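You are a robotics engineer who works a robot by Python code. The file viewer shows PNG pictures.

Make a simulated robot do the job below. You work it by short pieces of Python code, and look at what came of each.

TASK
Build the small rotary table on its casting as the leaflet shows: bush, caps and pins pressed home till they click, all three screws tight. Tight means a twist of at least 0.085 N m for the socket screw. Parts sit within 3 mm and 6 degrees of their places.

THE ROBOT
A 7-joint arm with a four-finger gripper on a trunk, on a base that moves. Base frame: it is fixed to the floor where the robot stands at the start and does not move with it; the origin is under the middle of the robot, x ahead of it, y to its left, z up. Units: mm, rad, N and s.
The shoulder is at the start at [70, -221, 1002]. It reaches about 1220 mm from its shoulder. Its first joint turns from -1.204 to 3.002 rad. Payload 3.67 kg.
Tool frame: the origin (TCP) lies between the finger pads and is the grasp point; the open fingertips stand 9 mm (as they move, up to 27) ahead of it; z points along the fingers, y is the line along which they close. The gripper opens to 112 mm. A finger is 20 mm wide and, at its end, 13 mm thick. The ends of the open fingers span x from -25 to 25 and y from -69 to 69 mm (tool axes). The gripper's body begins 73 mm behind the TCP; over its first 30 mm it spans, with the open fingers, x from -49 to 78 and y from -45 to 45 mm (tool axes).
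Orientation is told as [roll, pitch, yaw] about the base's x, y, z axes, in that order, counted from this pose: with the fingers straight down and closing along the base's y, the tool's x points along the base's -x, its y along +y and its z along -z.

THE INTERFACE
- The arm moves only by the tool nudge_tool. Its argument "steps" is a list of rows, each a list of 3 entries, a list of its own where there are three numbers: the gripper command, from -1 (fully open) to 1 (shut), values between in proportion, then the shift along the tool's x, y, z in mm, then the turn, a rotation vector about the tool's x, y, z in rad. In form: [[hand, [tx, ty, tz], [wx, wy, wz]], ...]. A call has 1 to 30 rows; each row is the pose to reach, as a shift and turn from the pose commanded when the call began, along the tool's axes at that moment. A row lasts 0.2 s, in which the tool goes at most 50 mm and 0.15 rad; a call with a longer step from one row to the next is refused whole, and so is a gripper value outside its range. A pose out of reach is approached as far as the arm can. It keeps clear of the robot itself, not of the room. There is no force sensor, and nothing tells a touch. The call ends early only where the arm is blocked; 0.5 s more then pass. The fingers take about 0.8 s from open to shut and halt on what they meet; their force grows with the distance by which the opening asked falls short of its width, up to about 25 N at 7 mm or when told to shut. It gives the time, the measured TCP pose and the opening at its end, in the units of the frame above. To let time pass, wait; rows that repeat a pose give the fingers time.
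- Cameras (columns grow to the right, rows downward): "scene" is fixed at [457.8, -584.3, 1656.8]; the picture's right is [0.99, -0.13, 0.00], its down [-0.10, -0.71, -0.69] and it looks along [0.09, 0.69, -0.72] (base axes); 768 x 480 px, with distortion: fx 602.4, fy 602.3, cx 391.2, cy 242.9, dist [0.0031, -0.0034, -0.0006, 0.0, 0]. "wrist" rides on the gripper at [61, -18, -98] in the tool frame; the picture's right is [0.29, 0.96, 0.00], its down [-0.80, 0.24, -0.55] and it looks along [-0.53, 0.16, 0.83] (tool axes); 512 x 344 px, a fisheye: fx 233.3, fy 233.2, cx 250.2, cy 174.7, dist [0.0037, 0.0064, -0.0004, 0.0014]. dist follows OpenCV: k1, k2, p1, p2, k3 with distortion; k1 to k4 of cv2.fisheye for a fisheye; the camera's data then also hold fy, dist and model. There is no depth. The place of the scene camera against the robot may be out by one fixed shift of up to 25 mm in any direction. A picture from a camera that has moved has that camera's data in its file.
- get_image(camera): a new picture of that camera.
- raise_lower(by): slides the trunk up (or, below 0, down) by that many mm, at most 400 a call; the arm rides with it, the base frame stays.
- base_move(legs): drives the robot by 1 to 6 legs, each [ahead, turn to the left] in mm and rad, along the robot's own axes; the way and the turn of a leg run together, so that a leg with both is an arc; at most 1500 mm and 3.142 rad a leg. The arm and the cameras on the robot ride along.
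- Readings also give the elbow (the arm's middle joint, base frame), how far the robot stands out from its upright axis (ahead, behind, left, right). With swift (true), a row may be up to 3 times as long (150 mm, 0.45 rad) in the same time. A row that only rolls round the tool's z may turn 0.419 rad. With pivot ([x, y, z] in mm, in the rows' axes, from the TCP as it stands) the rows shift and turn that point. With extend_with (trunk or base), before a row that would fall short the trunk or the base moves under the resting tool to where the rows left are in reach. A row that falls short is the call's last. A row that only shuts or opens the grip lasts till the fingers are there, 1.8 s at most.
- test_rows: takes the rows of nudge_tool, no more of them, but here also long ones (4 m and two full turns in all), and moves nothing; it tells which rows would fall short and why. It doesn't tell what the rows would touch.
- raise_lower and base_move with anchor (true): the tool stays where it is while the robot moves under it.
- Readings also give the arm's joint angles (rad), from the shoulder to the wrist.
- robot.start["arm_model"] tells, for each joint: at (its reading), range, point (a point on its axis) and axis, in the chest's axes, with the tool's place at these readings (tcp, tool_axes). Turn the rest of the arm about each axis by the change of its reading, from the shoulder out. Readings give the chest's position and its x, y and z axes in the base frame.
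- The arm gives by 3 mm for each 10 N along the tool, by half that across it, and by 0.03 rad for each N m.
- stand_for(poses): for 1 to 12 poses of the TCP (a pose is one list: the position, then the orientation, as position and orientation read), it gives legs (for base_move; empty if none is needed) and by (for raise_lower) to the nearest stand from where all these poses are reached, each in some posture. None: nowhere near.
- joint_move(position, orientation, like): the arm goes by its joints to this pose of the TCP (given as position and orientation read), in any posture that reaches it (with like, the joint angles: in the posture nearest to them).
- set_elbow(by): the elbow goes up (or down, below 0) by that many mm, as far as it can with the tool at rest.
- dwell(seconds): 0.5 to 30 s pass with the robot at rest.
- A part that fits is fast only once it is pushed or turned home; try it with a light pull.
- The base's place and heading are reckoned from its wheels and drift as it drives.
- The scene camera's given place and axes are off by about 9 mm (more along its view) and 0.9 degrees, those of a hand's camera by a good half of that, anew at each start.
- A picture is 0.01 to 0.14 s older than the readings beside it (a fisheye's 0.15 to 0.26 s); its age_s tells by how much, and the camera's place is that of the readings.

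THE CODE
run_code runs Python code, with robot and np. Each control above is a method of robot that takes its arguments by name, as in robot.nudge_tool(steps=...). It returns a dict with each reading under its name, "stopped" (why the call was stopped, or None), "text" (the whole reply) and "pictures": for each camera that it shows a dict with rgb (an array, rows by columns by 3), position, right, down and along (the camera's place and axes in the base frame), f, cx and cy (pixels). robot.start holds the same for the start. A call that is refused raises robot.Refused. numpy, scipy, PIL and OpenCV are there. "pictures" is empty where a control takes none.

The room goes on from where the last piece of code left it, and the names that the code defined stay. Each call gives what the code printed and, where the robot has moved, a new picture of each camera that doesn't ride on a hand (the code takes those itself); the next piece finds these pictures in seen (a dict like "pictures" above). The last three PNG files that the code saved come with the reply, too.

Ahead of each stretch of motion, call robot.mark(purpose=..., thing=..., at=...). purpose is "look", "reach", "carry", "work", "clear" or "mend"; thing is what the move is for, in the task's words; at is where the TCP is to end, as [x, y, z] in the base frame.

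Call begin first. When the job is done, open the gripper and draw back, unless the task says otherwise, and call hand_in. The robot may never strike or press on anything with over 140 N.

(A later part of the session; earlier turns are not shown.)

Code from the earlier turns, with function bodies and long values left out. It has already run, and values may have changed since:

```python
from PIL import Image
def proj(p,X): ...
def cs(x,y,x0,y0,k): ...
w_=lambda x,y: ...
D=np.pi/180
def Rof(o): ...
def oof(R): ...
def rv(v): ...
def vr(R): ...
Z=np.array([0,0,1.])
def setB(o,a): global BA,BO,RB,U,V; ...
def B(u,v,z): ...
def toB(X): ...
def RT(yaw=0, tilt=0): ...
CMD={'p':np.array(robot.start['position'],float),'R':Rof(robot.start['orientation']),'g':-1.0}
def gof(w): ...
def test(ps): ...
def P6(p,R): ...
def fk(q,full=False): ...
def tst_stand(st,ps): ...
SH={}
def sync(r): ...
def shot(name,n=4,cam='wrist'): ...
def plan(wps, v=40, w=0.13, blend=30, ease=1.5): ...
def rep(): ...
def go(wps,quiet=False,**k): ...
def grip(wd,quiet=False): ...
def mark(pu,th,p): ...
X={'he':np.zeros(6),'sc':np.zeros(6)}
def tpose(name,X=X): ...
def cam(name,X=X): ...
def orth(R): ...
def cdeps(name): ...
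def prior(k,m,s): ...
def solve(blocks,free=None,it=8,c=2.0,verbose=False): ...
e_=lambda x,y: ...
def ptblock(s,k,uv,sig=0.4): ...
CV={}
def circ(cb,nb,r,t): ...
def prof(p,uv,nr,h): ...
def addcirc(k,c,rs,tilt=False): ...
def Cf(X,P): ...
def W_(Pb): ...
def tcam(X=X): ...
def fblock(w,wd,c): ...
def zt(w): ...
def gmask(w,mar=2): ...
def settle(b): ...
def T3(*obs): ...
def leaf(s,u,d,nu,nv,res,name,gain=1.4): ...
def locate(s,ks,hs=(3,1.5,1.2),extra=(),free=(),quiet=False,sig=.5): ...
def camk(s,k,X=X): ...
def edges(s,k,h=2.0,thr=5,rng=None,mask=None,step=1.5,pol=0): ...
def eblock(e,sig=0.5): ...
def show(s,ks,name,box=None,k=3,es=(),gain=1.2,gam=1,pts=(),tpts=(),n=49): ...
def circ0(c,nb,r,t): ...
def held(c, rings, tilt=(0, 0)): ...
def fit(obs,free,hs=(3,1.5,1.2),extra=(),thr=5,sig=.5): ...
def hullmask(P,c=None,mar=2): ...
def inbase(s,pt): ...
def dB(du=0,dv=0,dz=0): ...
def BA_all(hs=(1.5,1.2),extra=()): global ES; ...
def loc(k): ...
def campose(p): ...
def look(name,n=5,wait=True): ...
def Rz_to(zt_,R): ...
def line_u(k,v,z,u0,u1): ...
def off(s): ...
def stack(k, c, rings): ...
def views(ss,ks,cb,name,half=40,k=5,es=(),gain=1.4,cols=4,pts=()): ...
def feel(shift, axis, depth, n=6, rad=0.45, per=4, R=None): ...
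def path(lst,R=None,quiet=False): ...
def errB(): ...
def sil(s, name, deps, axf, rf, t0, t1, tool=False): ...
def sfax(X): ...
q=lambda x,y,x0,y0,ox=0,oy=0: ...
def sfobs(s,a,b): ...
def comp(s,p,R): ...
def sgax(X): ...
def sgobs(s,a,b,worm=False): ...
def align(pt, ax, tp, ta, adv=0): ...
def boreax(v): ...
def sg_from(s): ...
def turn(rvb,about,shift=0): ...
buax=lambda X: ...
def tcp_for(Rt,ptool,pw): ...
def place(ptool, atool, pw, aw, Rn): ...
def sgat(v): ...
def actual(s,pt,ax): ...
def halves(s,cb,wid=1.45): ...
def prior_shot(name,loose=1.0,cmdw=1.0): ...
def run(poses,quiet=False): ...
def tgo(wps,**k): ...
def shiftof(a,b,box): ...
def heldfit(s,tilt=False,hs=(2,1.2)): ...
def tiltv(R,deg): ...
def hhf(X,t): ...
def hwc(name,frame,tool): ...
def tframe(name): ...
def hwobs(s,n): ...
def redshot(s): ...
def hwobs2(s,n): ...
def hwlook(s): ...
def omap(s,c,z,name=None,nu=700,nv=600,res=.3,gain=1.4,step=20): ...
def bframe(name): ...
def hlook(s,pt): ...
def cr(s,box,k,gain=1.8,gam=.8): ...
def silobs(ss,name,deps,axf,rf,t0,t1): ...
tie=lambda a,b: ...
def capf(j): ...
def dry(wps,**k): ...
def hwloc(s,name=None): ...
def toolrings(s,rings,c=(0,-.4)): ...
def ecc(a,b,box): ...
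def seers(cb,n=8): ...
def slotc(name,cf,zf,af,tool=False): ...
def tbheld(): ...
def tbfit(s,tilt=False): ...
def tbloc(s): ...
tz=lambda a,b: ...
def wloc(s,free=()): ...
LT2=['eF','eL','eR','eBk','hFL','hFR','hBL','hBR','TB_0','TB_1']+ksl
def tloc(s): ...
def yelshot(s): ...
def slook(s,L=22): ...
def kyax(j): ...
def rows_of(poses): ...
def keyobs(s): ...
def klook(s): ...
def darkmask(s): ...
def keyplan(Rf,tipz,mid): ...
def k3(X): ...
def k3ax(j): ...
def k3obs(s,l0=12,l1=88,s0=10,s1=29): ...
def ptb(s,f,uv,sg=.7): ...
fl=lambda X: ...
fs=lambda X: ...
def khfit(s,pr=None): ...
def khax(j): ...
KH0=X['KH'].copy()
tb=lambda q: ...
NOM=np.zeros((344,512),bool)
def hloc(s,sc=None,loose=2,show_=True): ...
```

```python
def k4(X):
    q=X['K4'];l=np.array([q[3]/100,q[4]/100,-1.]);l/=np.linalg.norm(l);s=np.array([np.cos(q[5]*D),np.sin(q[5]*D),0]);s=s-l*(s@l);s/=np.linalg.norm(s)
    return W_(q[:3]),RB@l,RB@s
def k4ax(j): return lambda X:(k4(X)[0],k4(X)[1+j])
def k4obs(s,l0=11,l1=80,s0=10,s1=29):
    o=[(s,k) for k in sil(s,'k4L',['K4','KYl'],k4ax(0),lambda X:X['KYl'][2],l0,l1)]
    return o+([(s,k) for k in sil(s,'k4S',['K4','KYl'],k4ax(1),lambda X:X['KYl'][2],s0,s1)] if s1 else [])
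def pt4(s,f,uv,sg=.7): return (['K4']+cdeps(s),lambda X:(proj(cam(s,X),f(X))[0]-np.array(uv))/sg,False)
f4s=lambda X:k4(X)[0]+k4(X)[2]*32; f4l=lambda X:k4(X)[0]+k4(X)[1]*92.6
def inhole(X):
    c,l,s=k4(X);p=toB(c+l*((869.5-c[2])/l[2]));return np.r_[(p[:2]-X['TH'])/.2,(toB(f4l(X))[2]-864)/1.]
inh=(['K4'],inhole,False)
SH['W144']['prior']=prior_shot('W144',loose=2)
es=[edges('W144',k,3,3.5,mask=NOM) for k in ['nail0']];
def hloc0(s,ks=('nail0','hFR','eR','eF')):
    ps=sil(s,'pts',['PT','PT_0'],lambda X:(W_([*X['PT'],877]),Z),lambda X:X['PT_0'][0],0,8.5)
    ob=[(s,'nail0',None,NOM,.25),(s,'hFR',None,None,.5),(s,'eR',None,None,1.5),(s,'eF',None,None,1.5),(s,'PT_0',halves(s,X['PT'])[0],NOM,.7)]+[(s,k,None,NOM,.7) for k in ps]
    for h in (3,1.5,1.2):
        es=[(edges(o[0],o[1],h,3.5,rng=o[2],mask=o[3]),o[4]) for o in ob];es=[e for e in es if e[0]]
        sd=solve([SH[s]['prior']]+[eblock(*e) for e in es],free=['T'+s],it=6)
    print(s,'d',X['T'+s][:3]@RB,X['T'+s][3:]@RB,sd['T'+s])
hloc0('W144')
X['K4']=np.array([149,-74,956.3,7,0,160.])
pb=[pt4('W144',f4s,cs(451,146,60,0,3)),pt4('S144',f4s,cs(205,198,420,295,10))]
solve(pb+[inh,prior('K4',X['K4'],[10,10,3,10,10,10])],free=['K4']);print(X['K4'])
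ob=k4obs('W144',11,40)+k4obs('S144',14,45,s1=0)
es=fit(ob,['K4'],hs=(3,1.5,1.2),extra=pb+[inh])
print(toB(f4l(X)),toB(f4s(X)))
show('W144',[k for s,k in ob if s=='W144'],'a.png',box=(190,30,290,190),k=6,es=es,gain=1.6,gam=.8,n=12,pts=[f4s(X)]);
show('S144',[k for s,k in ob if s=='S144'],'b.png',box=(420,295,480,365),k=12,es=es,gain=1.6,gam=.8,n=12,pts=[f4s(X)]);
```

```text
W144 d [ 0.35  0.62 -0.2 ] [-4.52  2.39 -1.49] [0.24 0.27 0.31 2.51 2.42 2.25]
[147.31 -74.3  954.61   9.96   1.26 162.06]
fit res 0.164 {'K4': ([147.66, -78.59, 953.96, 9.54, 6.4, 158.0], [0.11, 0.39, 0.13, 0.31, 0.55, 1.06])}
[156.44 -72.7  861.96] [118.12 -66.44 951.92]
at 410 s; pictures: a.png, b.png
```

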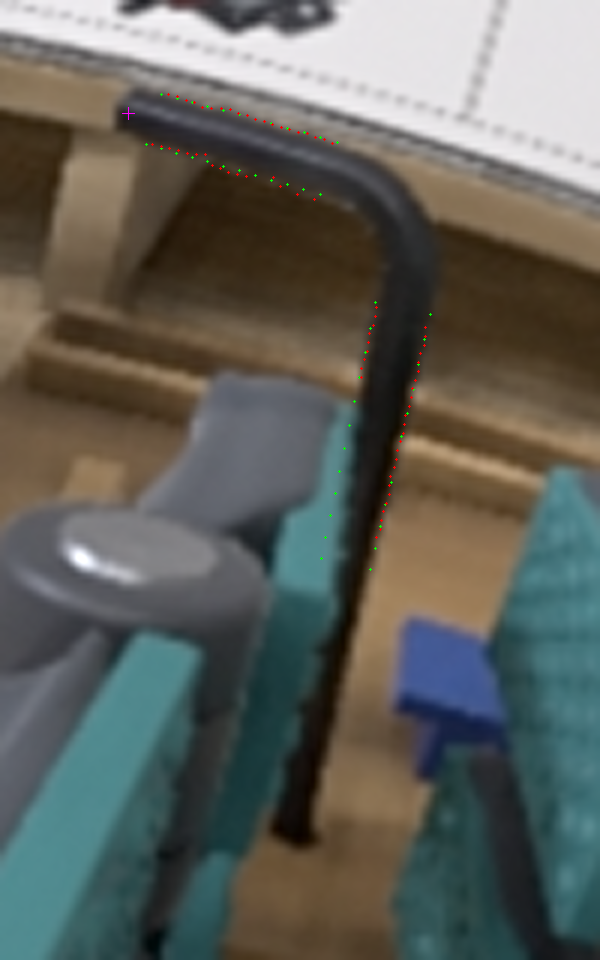

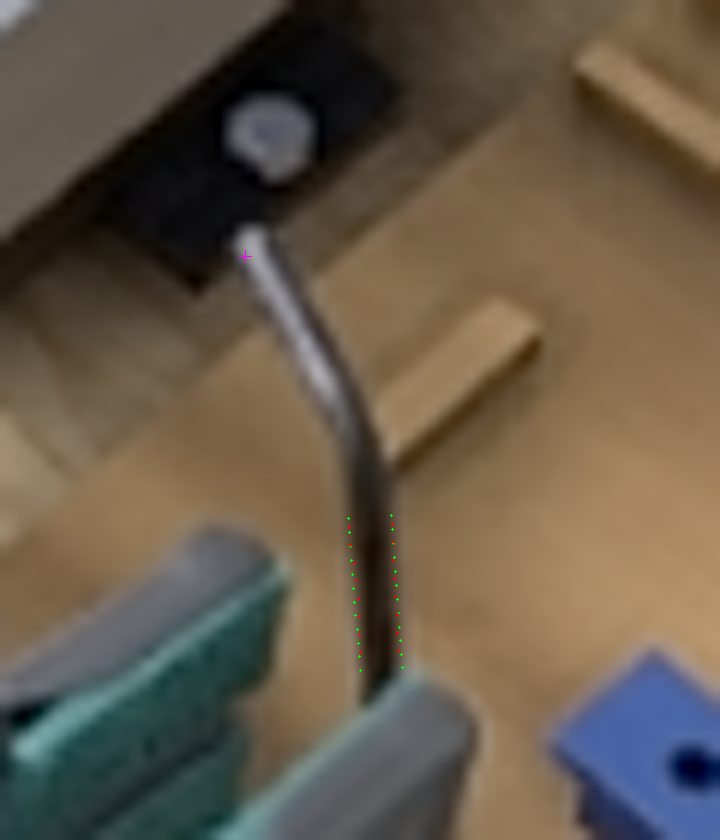

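```python
def tgrip(c_tool=(14,-.3,2)):
    c,l,s=k4(X);R=np.stack([-s,np.cross(l,-s),l],1);return c-R@np.array(c_tool,float),R
X['K4'][[1,4]]=(-76.5,4);X['K4'][2]=955
pT,RTk=tgrip();print(toB(pT),RTk.T@RB)
ph=pT-RTk[:,2]*42
cands={
'a':[(B(140,-130,985),CMD['R']),(B(85,-115,1040),tiltv(RT(-170),45)),(B(100,-90,1040),RT(-100)),(B(125,-80,1025),RT(-10)),(ph,RTk)],
'b':[(B(135,-130,985),CMD['R']),(B(100,-115,1035),tiltv(RT(-150),45)),(B(115,-90,1035),RT(-80)),(B(130,-80,1020),RT(0)),(ph,RTk)],
'c':[(B(145,-130,985),tiltv(RT(-180),80)),(B(120,-115,1030),tiltv(RT(-130),45)),(B(125,-90,1030),RT(-60)),(B(135,-80,1020),RT(10)),(ph,RTk)],
}
for k,w in cands.items(): print(k,dry(w,v=40,w=.145,ease=2))
```

```text
[134.44 -71.56 955.95] [[ 0.92 -0.38  0.07]
 [-0.37 -0.92 -0.07]
 [ 0.09  0.04 -0.99]]
a (38, 'would fall short: row 6, 7, 8, 9, 10, 11, 12, 13, 14, 15, 16, 17, 18, 19, 20, 21, 22, 23, 24, 25, 26, 27 (row 6: joint 1, 7 at its end (1 is at the shoulder); short by 5.0 mm and 0.052 rad; another posture of the arm reaches the l')
b (37, 'would fall short: row 8, 9, 10, 11, 12, 13, 14, 15, 16, 17, 18, 19, 20, 21, 22 (row 8: joint 1, 7 at its end (1 is at the shoulder); short by 5.0 mm and 0.14 rad; another posture of the arm reaches the last pose; with extend_with ')
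c (36, 'would fall short: row 10, 11, 12, 13 (row 10: joint 7 at its end (1 is at the shoulder); short by 2.0 mm and 0.122 rad; another posture of the arm reaches the last pose; with extend_with the robot looks for a place from which the ')
at 410 s; pictures: scene
```

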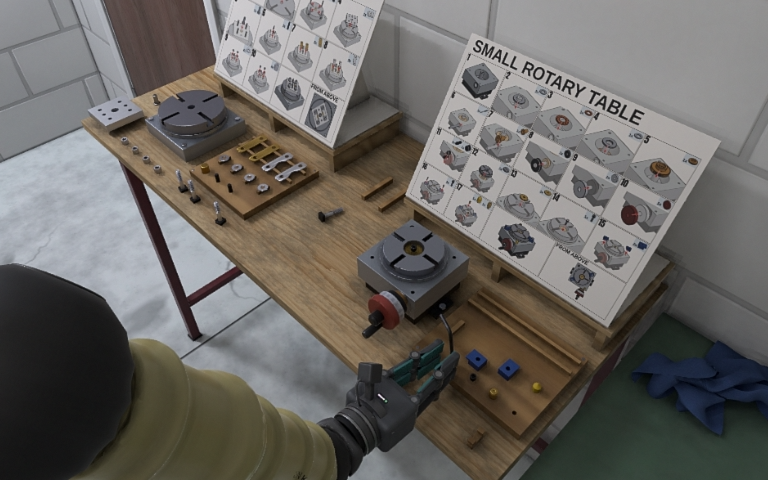

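```python
cands={
'd':[(B(150,-128,975),tiltv(RT(-170),82)),(B(130,-115,1030),tiltv(RT(-110),55)),(B(130,-90,1030),tiltv(RT(-40),15)),(B(135,-80,1020),RT(20)),(ph,RTk)],
'e':[(B(150,-128,970),tiltv(RT(-165),82)),(B(140,-112,1020),tiltv(RT(-95),58)),(B(135,-90,1025),tiltv(RT(-20),22)),(ph+Z*10,RTk),(ph,RTk)],
}
for k,w in cands.items(): print(k,dry(w,v=40,w=.145,ease=2))
```

```text
d (34, 'every row is in reach')
e (34, 'every row is in reach')
at 410 s; pictures: scene
```

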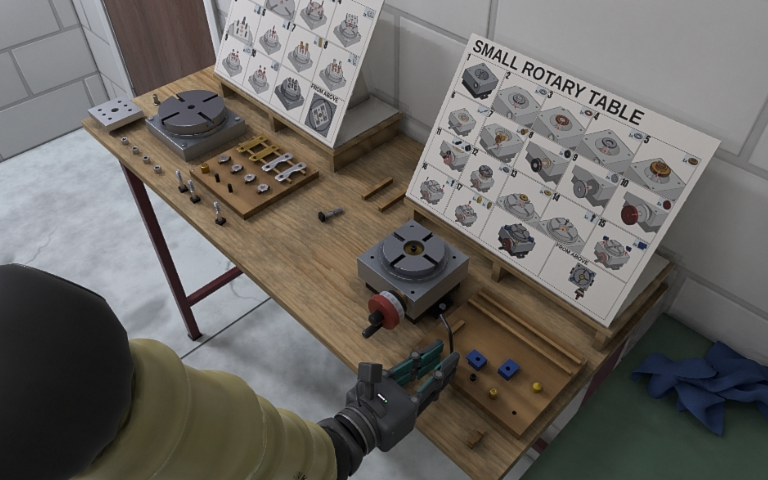

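```python
def handpts(w):
    P=[];h=w/2
    for sy in(-1,1):
        for x in(-25,-5,5,25):
            for y,zs in((h,np.arange(zt(w),-20,-8)),(h+13,np.arange(zt(w),-10,-8)),(h+20,(-12,-20,-28))):
                P+=[(x,sy*y,z) for z in zs]
            P+=[(x,sy*(h+20+(36-h-20)*f),-28-45*f) for f in (.33,.66,1)]
    P+=[(x,y,z) for x in np.linspace(-49,78,9) for y in np.linspace(-45,45,7) for z in (-73,-103,-130) if z==-73 or x in(-49,78) or abs(y)==45]
    return np.array(P,float)
def boxd(P,lo,hi): return np.linalg.norm(np.maximum(np.maximum(np.array(lo)-P,P-np.array(hi)),0),axis=1).min()
def segd(P,a,b):
    d=b-a;t=np.clip((P-a)@d/(d@d),0,1);return np.linalg.norm(P-a-t[:,None]*d,axis=1).min()
OBS={'bench':((-900,-172,800),(400,300,860)),'cast':((-64,-64,860),(62,66,935.3)),'table':((-50,-48,935),(48,51,959)),'hw':((6,-130,880),(68,-64,950)),'handle':((10,-145,890),(60,-110,912)),'tray':((90,-96,860),(300,90,875))}
def clear(wps,key=True,**k):
    ps=plan(wps,**k);out={}
    for i,(p,R,g) in enumerate(ps):
        P=toB(p+handpts((1-g)*56)@R.T);dd={n:boxd(P,*b) for n,b in OBS.items()}
        Q=P[(P[:,0]>-130)&(P[:,0]<330)]
        if len(Q): dd['leaf']=np.min(np.where(Q[:,2]>918,(104-Q[:,1])*np.cos(28*D)+(Q[:,2]-918)*np.sin(28*D),104-Q[:,1]))
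        if key: c,l,s=k4(X);dd['key']=min(segd(P,toB(c),toB(c+l*92)),segd(P,toB(c),toB(c+s*32)))-2.6
        for n,d in dd.items():
            if d<out.get(n,(1e9,))[0]: out[n]=(round(float(d),1),i)
    return out
w=cands['e'];w[1]=w[1]+(24,)
print(clear(w,v=40,w=.145,ease=2))
```

```text
{'bench': (33.6, 0), 'cast': (54.7, 33), 'table': (61.2, 28), 'hw': (36.9, 33), 'handle': (66.7, 0), 'tray': (18.6, 0), 'leaf': (151.6, 33), 'key': (11.7, 0)}
at 410 s; pictures: none, as the robot has not moved
```

```python
mark('reach','hex key',pT)
tgo(w,v=45,w=.148,ease=2)
look('W145');shot('S145',6,'scene')
SH['W145']['prior']=prior_shot('W145',loose=2)
TK=['nail0','SC1_0','c10','c20','hFR','eR','eF','hBR']
es=locate('W145',TK)
show('W145',TK+[k for s,k in k4obs('W145')],'a.png',box=(0,0,512,344),k=3,es=es,gain=1.4,gam=.8,n=18);
```

```text
t 417.2 cmd [130.45 -73.23 997.72] err [-1.58  0.91 -0.32] mrad [-1. -2.  0.] open 24.0 q [ 2.23  0.04 -0.89  1.76 -2.26  0.79  0.72]
W145 tcp [129.35 -72.89 997.24] d [-1.1   0.33 -0.49] mrad [-1.77 -0.86  1.53] sd [0.27 0.29 0.23 2.53 2.38 1.02] res 0.16580811322812042
at 418 s; pictures: scene, a.png
```

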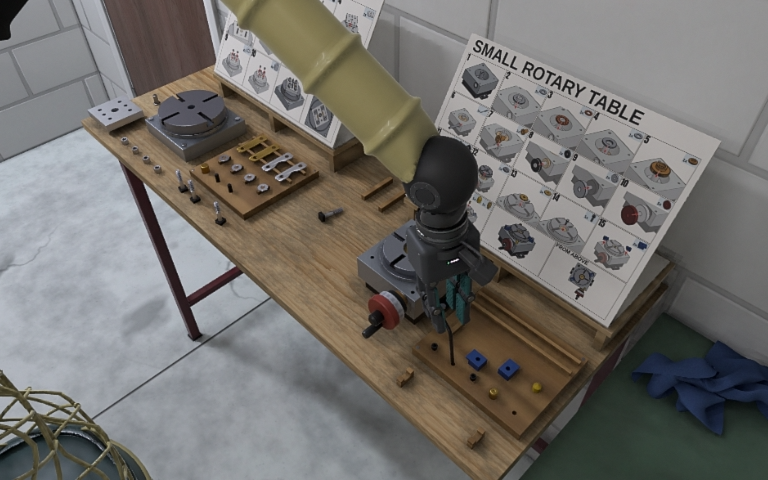

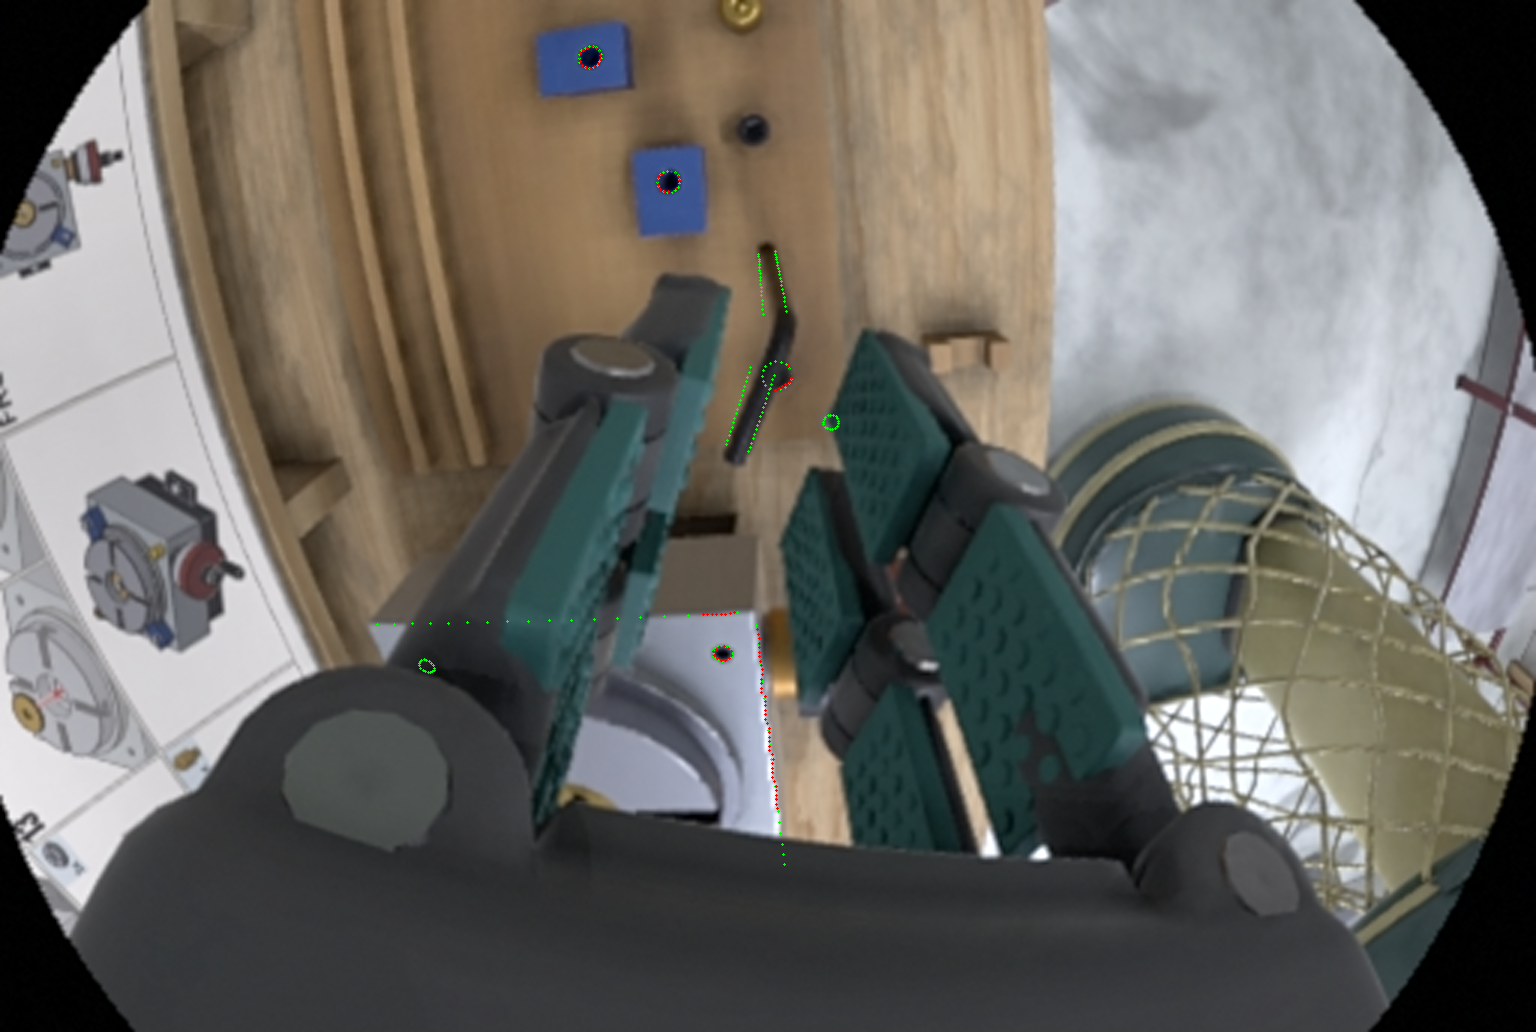

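```python
pb=[pt4('W144',f4s,cs(451,146,60,0,3),1.5),pt4('W145',f4s,w_(735,459),1.)]
X['K4']=np.array([147.66,-78.59,953.96,9.54,6.4,158.0])
ob=k4obs('W144',11,40)+k4obs('S144',14,45,s1=0)+k4obs('W145',12,75,s0=14)+k4obs('S145',30,75,s1=0)
es=fit(ob,['K4'],hs=(3,1.5,1.2),extra=pb+[inh])
print(toB(f4l(X)),toB(f4s(X)))
a=show('W145',[k for s,k in ob if s=='W145'],None,box=(220,70,290,170),k=8,es=es,gain=1.8,gam=.8,n=12,pts=[f4s(X)]);
b=show('S145',[k for s,k in ob if s=='S145'],None,box=(420,290,480,370),k=10,es=es,gain=1.8,gam=.8,n=12,pts=[f4s(X)]);Image.fromarray(np.hstack([a,b])).save('a.png')
pT,RTk=tgrip();print(toB(pT),RTk.T@RB)
print([ (j['range']) for j in robot.start['arm_model']['joints']] if 'joints' in robot.start['arm_model'] else robot.start['arm_model'])
```

```text
fit res 0.165 {'K4': ([147.67, -78.27, 953.68, 9.53, 5.98, 155.92], [0.1, 0.16, 0.08, 0.29, 0.32, 0.42])}
[156.44 -72.77 861.66] [118.59 -65.07 951.69]
[134.64 -72.89 954.77] [[ 0.91 -0.41  0.06]
 [-0.41 -0.91 -0.09]
 [ 0.09  0.06 -0.99]]
{'at': [2.93931, -0.1316, 0.44366, 1.57237, 0.03072, -1.33029, 0.45326], 'range': [[-1.15192, 2.96706], [-0.40143, 2.56563], [-2.56563, 2.56563], [0.03491, 2.51327], [-2.86234, 2.86234], [-2.00713, 2.00713], [-3.00197, 3.00197]], 'point': [[69.9, -136.0, 0.1], [69.9, -221.4, 0.1], [100.9, -200.9, 151.6], [205.3, -137.5, 496.5], [346.8, -67.3, 495.4], [631.8, 71.5, 417.7], [631.8, 71.5, 362.7]], 'axis': [[0.0, -1.0, 0.0001], [0.9796, 0.0, -0.2008], [0.199, 0.1314, 0.9711], [-0.4443, 0.8954, -0.0301], [0.8732, 0.4253, -0.2381], [0.4379, -0.899, 0.0002], [0.0002, -0.0002, -1.0]], 'slides': [False, False, False, False, False, False, False], 'tcp': [631.8, 71.5, 196.2], 'tool_axes': [[-1.0, 0.0, -0.0002], [0.0, 1.0, -0.0002], [0.0002, -0.0002, -1.0]]}
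at 418 s; pictures: a.png
```

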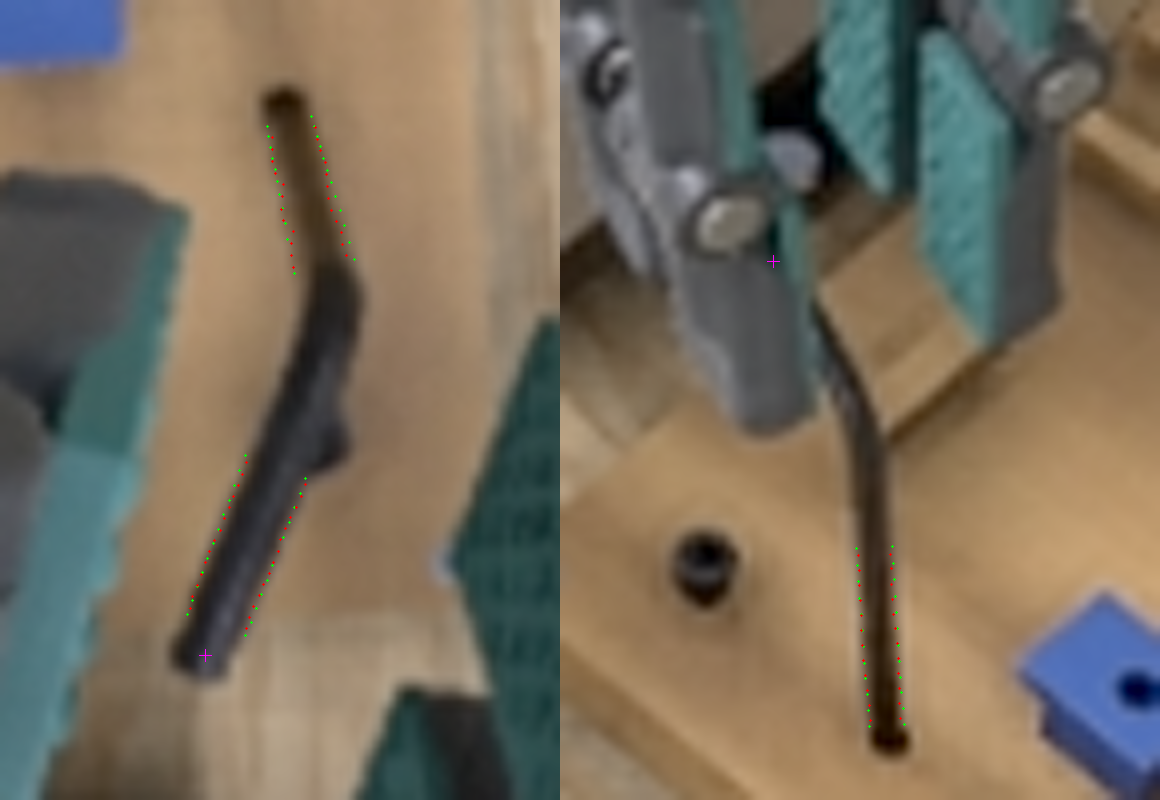

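```python
pT,RTk=tgrip((14,-.3,4))
pc=pT-X['TW145'][:3]*.6
mark('reach','hex key',pT)
go([(pc-RTk[:,2]*28,RTk,14,12),(pc,RTk,None,9)])
look('W146');SH['W146']['prior']=prior_shot('W146',loose=2)
es=locate('W146',['c10','c20','SC3_0','hFR','eR','eF'])
t,R=tpose('W146');c,l,s=k4(X);print('corner',(c-t)@R,'l',l@R,'s',s@R)
show('W146',TK+[k for s,k in k4obs('W146')],'a.png',box=(120,0,400,260),k=4,es=es,gain=1.7,gam=.8,n=18);
```

```text
t 419.1 cmd [135.11 -73.21 957.05] err [-1.8   1.87 -1.25] mrad [-3.  2.  4.] open 14.0 q [ 2.19  0.08 -0.85  1.76 -2.2   0.72  0.7 ]
W146 tcp [134.52 -71.86 956.02] d [-0.59  1.35 -1.03] mrad [-2.15  0.88  5.12] sd [0.18 0.19 0.14 2.49 2.29 1.33] res 0.13973644963061396
corner [14.45  0.77  3.19] l [ 0. -0.  1.] s [-1.   -0.01  0.  ]
at 420 s; pictures: scene, a.png
```

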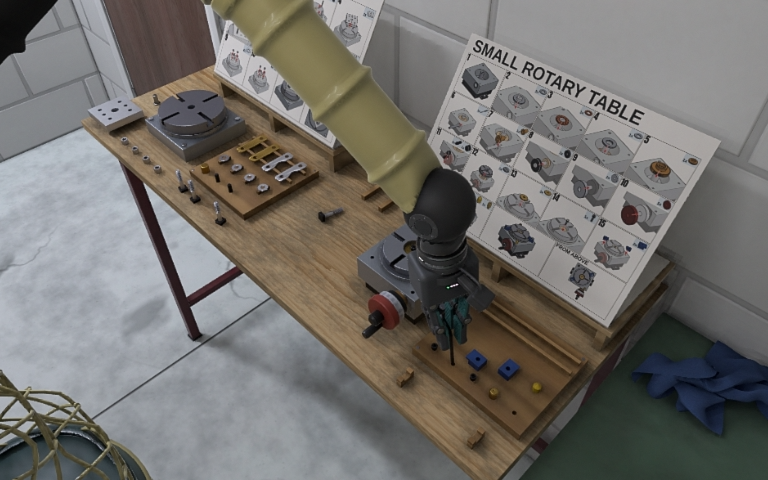

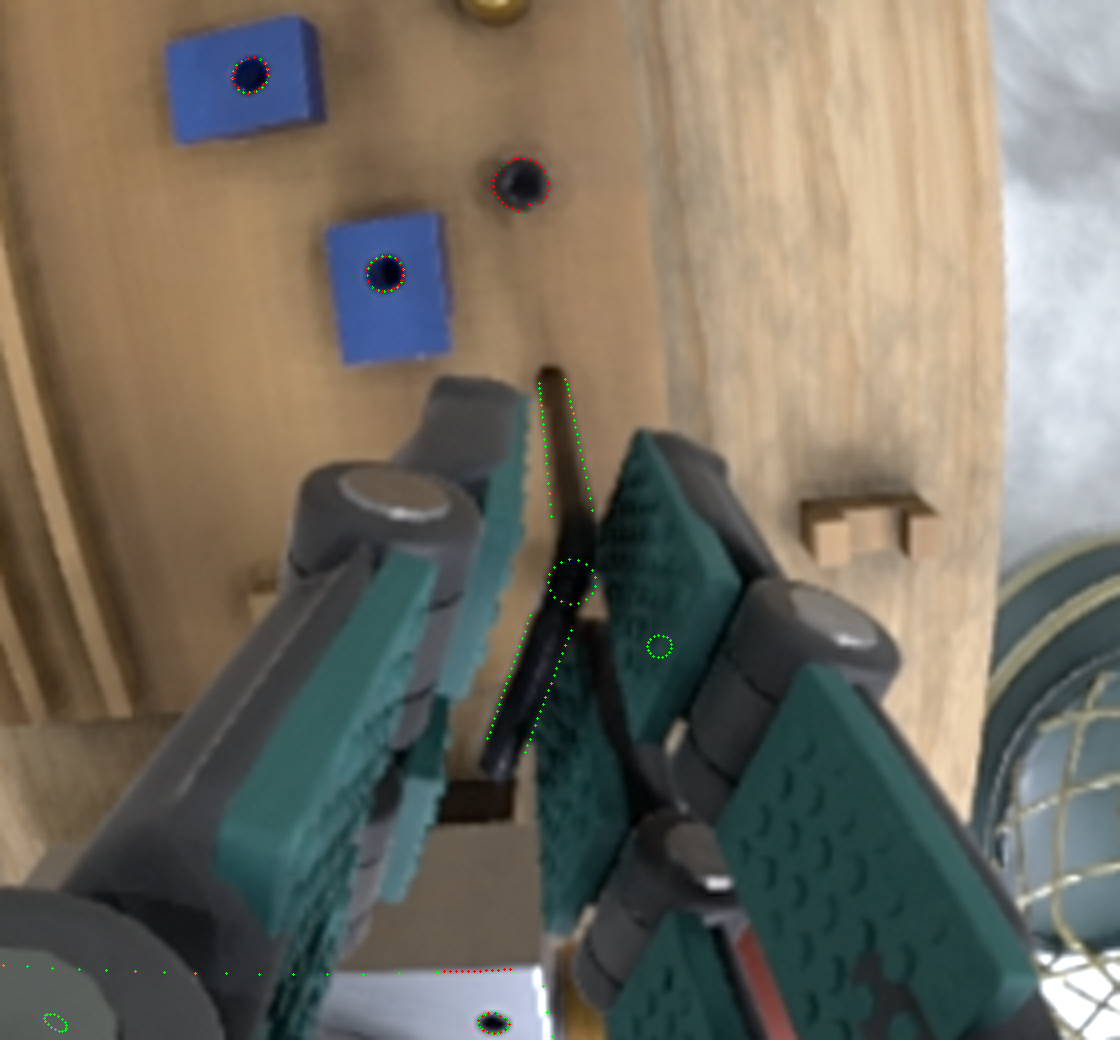

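```python
grip(0)
mark('carry','hex key',CMD['p']-RTk[:,2]*26)
go([(CMD['p']-RTk[:,2]*26,None,None,7)])
look('W147');shot('S147',10,'scene');SH['W147']['prior']=prior_shot('W147',loose=2)
es=locate('W147',['c10','c20','SC3_0','hFR','eR','eF'])
X['KB']=np.array([14.4,-.3,3.2,0,0,0.])   # corner in tool, lean of the long arm (x,y per 100), turn of the short arm
def kb(X):
    q=X['KB'];l=np.array([q[3]/100,q[4]/100,1]);l/=np.linalg.norm(l);return q[:3].copy(),l
ktip=lambda X=X:kb(X)[0]+kb(X)[1]*X['KYl'][0]
t,R=tpose('W147');ln=np.array([t+R@(kb(X)[0]+kb(X)[1]*f) for f in np.linspace(0,92.6,14)])
a=show('W147',[ln],None,box=(220,60,300,170),k=9,gain=1.8,gam=.8);b=show('S147',[ln],None,box=(425,275,485,365),k=11,gain=1.8,gam=.8);Image.fromarray(np.hstack([a,b])).save('a.png')
```

```text
t 420.4 cmd [135.11 -73.21 957.05] err [-1.84  1.65 -1.15] mrad [-4.  4.  3.] open 5.1 q [ 2.19  0.08 -0.85  1.76 -2.2   0.73  0.71]
t 422.0 cmd [132.65 -74.75 982.88] err [-0.88  2.08 -0.48] mrad [-2. -1.  4.] open 5.1 q [ 2.22  0.06 -0.88  1.77 -2.21  0.76  0.71]
W147 tcp [131.76 -74.06 981.87] d [-0.89  0.7  -1.01] mrad [-3.83 -1.4   3.54] sd [0.25 0.27 0.37 2.58 2.45 1.65] res 0.12198797659401087
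at 423 s; pictures: scene, a.png
```

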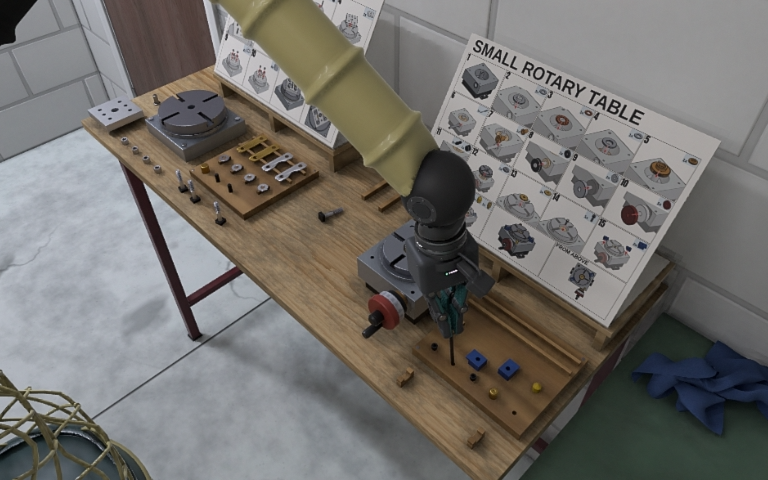

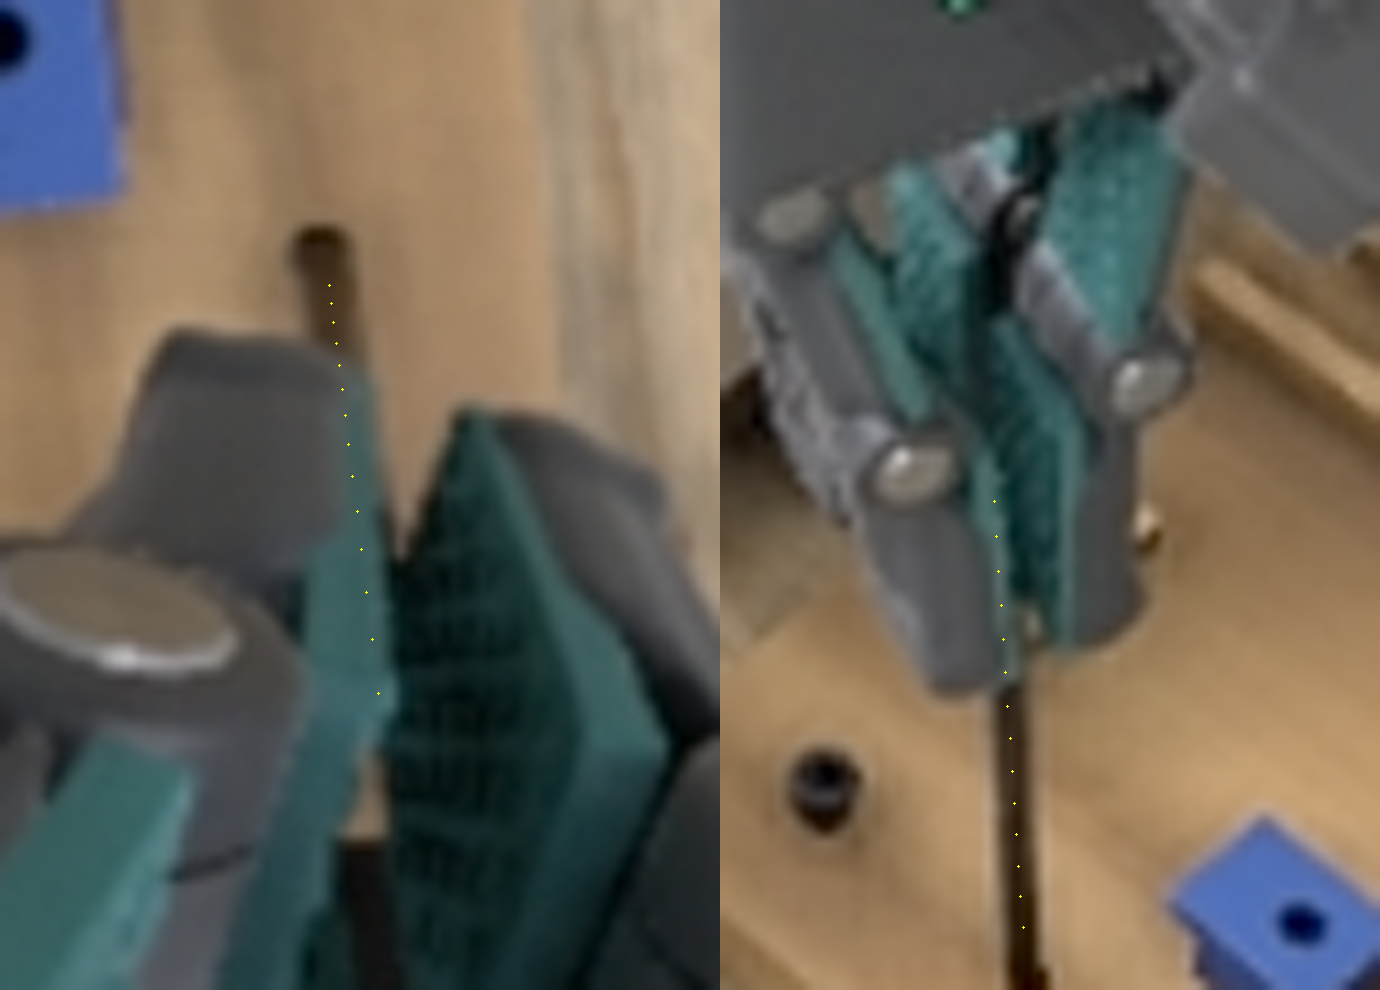

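```python
KTT=ktip();print(KTT,X['CS'],X['CS_0'],X['CS_1'])
def kpose(c,z,yaw): return place(ktip(),kb(X)[1],B(c[0],c[1],z),-Z,RT(yaw))
def tseq(lst):
    return robot.test_rows(steps=rows_of([(p,R,1) for p,R in lst]))['text'][:330]
for y0 in (185,200,215,230):
    lst=[(dB(0,0,70),CMD['R']),kpose((80,-40),985,120),kpose(X['CS'],970,y0)]
    print(y0,tseq(lst))
lst=[(dB(0,0,70),CMD['R']),kpose((80,-40),985,120),kpose(X['CS'],970,185)]+[kpose(X['CS'],960,y) for y in range(170,-171,-20)]
print(tseq(lst))
```

```text
[14.4 -0.3 95.8] [-0.82  1.73] [  4.54 963.88] [  2.9 963. ]
185 every row is in reach
200 every row is in reach
215 every row is in reach
230 every row is in reach
would fall short: row 16, 17, 18, 19, 20, 21 (row 16: joint 7 at its end (1 is at the shoulder); short by 1.0 mm and 0.087 rad; another posture of the arm reaches the last pose; with extend_with the robot looks for a place from which the rows are in reach)
at 423 s; pictures: scene
```

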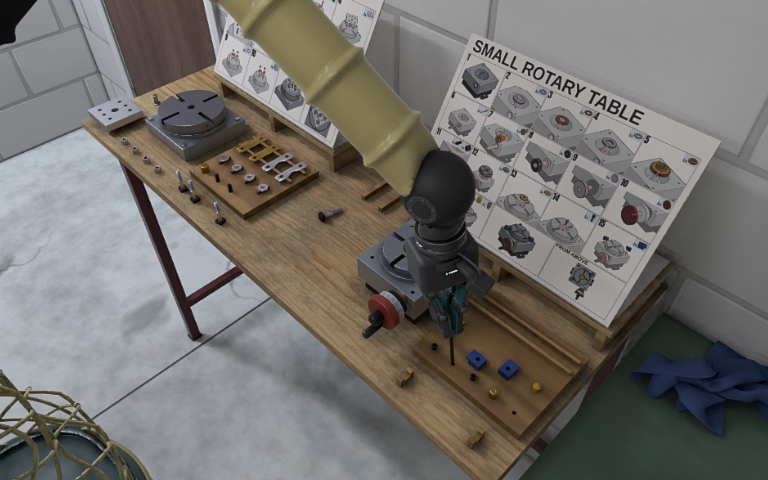

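```python
w=[(dB(0,0,45),RT(85)),kpose((100,-52),985,150),kpose((30,-14),990,225),kpose(X['CS'],975,262)+(None,14)]
print(dry(w,v=30,w=.14,ease=2.5));print(clear(w,key=False,v=30,w=.14,ease=2.5))
print([np.round(toB(p+R@KTT)).tolist() for p,R,g in plan(w,v=30,w=.14,ease=2.5)])
```

```text
(28, 'every row is in reach')
{'bench': (98.9, 0), 'cast': (52.0, 0), 'table': (65.0, 0), 'hw': (39.8, 0), 'handle': (74.7, 0), 'tray': (83.9, 0), 'leaf': (137.4, 27)}
[[154.0, -75.0, 892.0], [153.0, -75.0, 901.0], [150.0, -75.0, 917.0], [146.0, -74.0, 930.0], [142.0, -72.0, 939.0], [137.0, -69.0, 945.0], [131.0, -66.0, 952.0], [126.0, -63.0, 958.0], [120.0, -60.0, 964.0], [114.0, -57.0, 971.0], [108.0, -55.0, 977.0], [102.0, -52.0, 982.0], [95.0, -48.0, 985.0], [87.0, -43.0, 986.0], [80.0, -39.0, 986.0], [73.0, -35.0, 987.0], [65.0, -30.0, 987.0], [58.0, -27.0, 988.0], [51.0, -23.0, 988.0], [43.0, -20.0, 989.0], [36.0, -17.0, 989.0], [29.0, -13.0, 989.0], [23.0, -10.0, 987.0], [16.0, -7.0, 984.0], [10.0, -4.0, 980.0], [4.0, -1.0, 977.0], [0.0, 1.0, 976.0], [-1.0, 2.0, 975.0]]
at 423 s; pictures: scene
```

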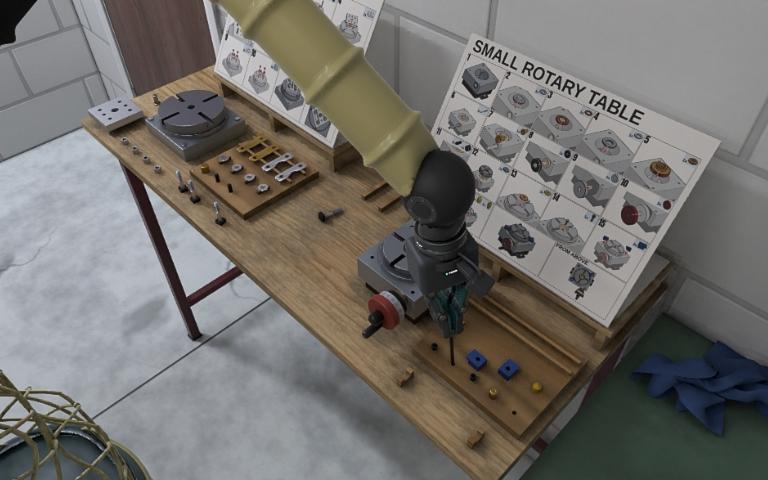

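```python
w=[(dB(0,0,45),RT(85)),kpose((100,-52),985,150),kpose((45,-22),988,220),kpose((12,-9),982,262)]
mark('carry','hex key',kpose(X['CS'],965,262)[0])
tgo(w,v=30,w=.14,ease=2.5)
look('W148');shot('S148',10,'scene')
def kloc(s,ks=None):
    SH[s]['prior']=prior_shot(s,loose=2);c,l=kb(X)
    SH[s]['hmask']=SH[s]['mask']|hullmask(np.array([c+l*a+np.array(d) for a in (0,93) for d in ((0,3,0),(0,-3,0),(3,0,0),(-3,0,0))]),mar=2)
    tm=hullmask(np.vstack([CV[k][1](X,np.linspace(0,6.28,60)) for k in ('TB_0','TB_2','TB_3')]),cam(s),mar=3)
    for h in (3,1.5,1.2):
        es=[e for e in [edges(s,k,h,mask=SH[s]['hmask']|tm) for k in (ks or LT2[:8])]+[edges(s,k,h) for k in LT2[8:]] if e]
        sd=solve([SH[s]['prior']]+[eblock(e) for e in es],free=['T'+s],it=5)
    t,R=tpose(s);print(s,'d',X['T'+s][:3]@RB,'mrad',X['T'+s][3:]@RB,'sd',sd['T'+s][:3],'res',round(np.median(np.abs(np.concatenate([eblock(e)[1](X) for e in es])))*.5,2),'tip',inbase(s,ktip()))
    return es
es=kloc('W148')
t,R=tpose('W148');ln=np.array([t+R@(kb(X)[0]+kb(X)[1]*f) for f in np.linspace(0,92.6,14)])
show('W148',LT2+['CS_0',ln],'a.png',box=(160,10,360,170),k=7,es=es,gain=1.4,gam=.8,n=22);
show('S148',[ln,'CS_0','TB_1'],'b.png',box=(380,180,460,270),k=11,gain=1.6,gam=.8,n=15);
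```

```text
t 428.7 cmd [  26.3   -10.71 1077.8 ] err [-0.85  2.06  1.7 ] mrad [-4.  4. -2.] open 5.1 q [ 2.35 -0.02 -0.76  1.68 -2.48  0.96 -2.34]
W148 d [0.88 0.45 0.41] mrad [ 3.05  9.38 -2.88] sd [0.23 0.22 0.16] res 0.18 tip [ 11.99  -8.21 982.55]
at 429 s; pictures: scene, a.png, b.png
```

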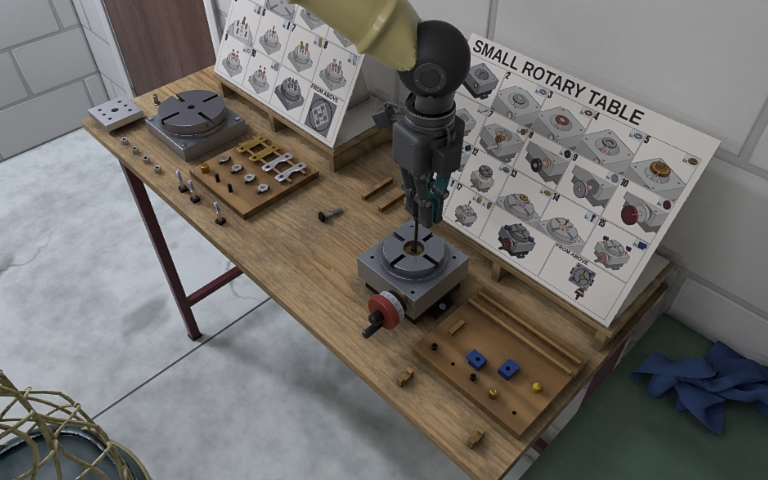

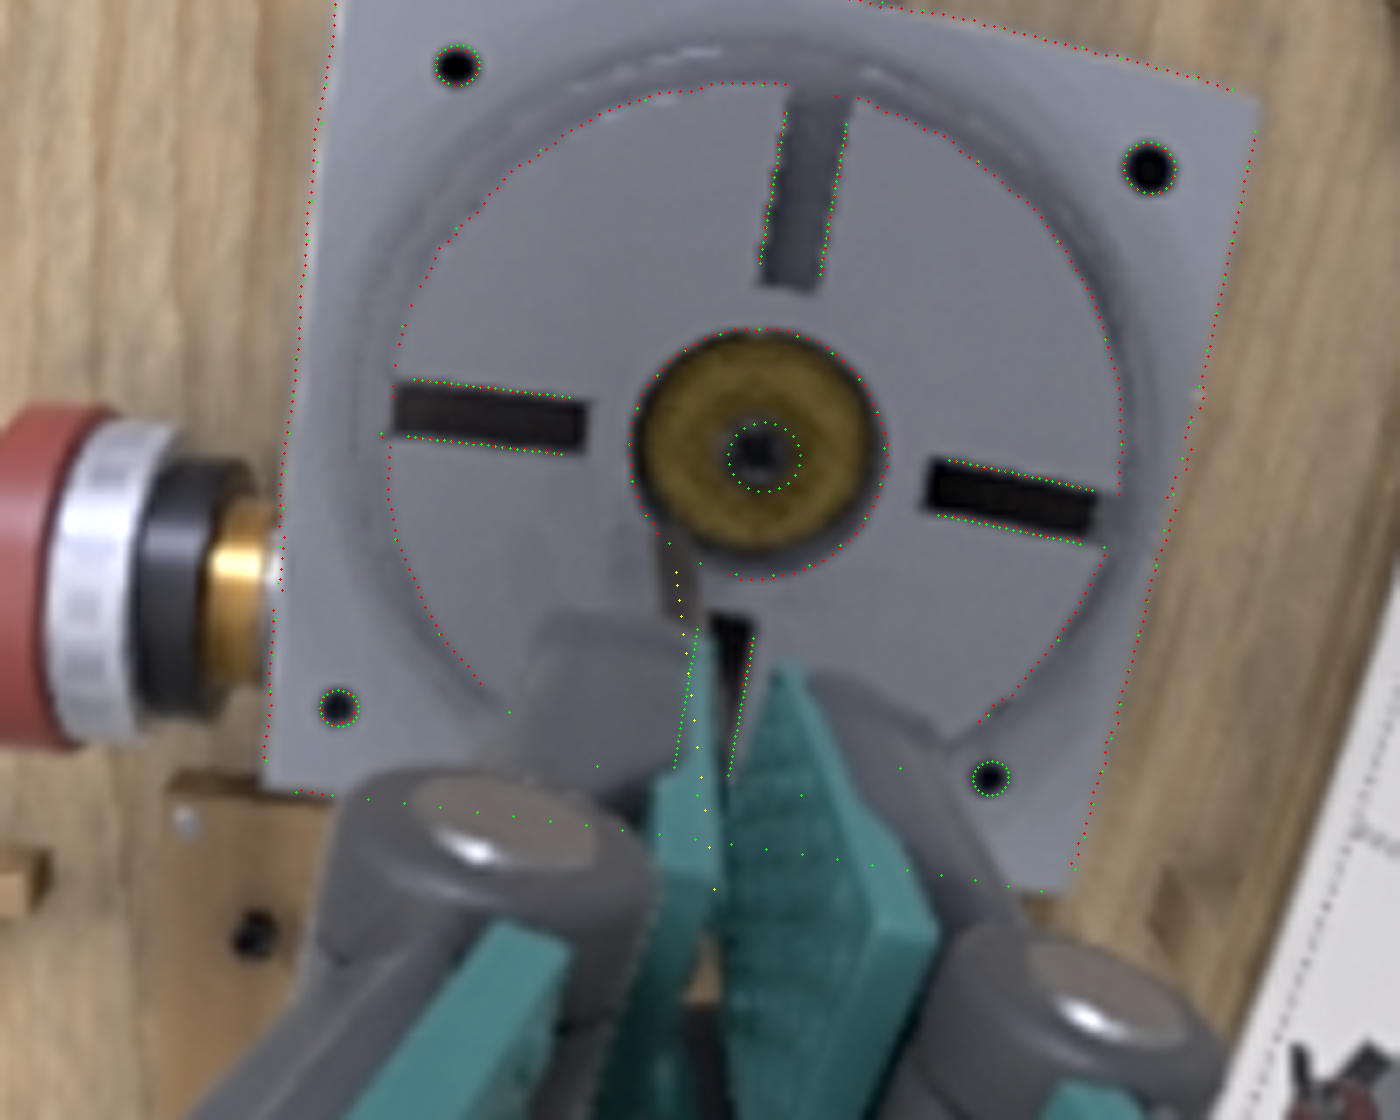

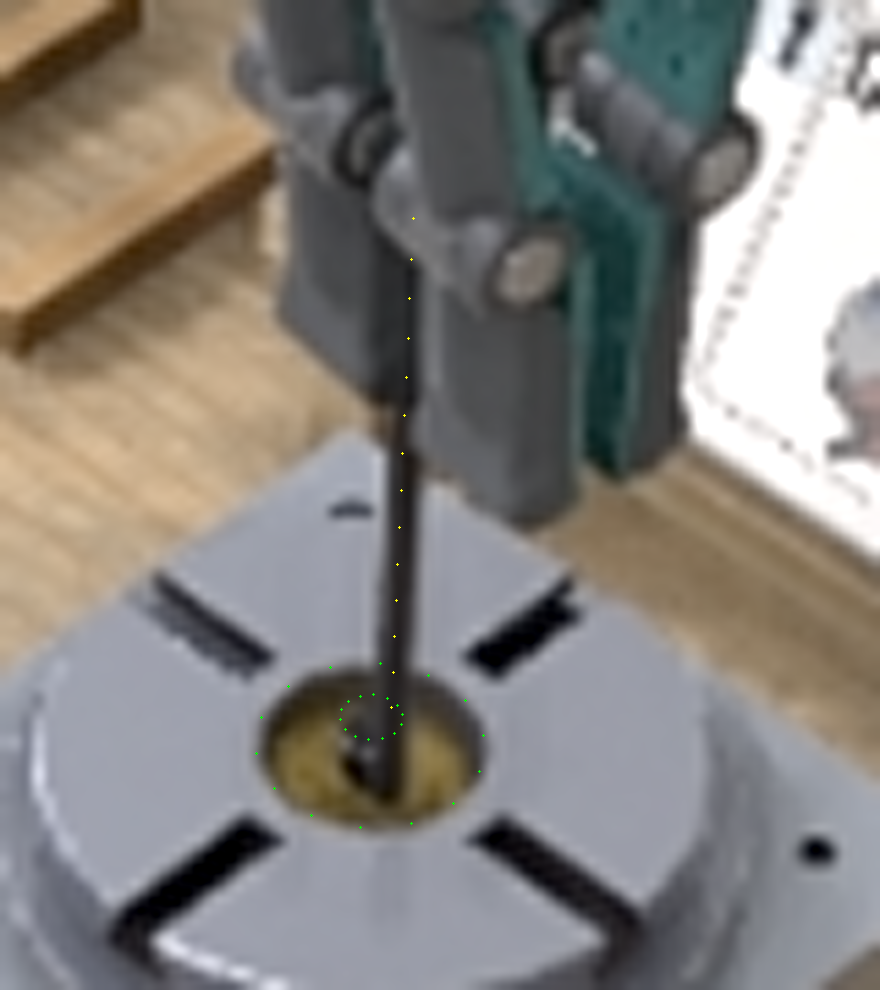

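```python
print(X['BW'],X['BW_0'],X['BW_1'],X['TB'] if 'TB' in X else None, [ (k,X[k]) for k in ('CS','CS_0','CS_1','CS_2','TB_1','SC1_0','SC1_1','SC1_2')])
ss=['W139b','W148','S139','S140','S145','S135']+[s for d,s in seers([-.8,1.7,960],30) if s[1:].isdigit() and int(s[1:])>=122][:2]
print(ss)
views(ss,['CS_0','BW_0'],[-.8,1.7,958],'a.png',half=14,k=13,gain=2.2,cols=4,pts=[B(-.8,1.7,951),B(-.8,1.7,957)])
```

```text
[-1.3   1.73] [ 14.95 951.  ] [  3.4 951. ] [-0.41  1.29] [('CS', array([-0.82,  1.73])), ('CS_0', array([  4.54, 963.88])), ('CS_1', array([  2.9, 963. ])), ('CS_2', array([  4.7, 954.5])), ('TB_1', array([ 16.6, 958.8])), ('SC1_0', array([  4.66, 885.26])), ('SC1_1', array([  2.86, 885.26])), ('SC1_2', array([  5., 879.]))]
['W139b', 'W148', 'S139', 'S140', 'S145', 'S135', 'W125']
at 429 s; pictures: a.png
```

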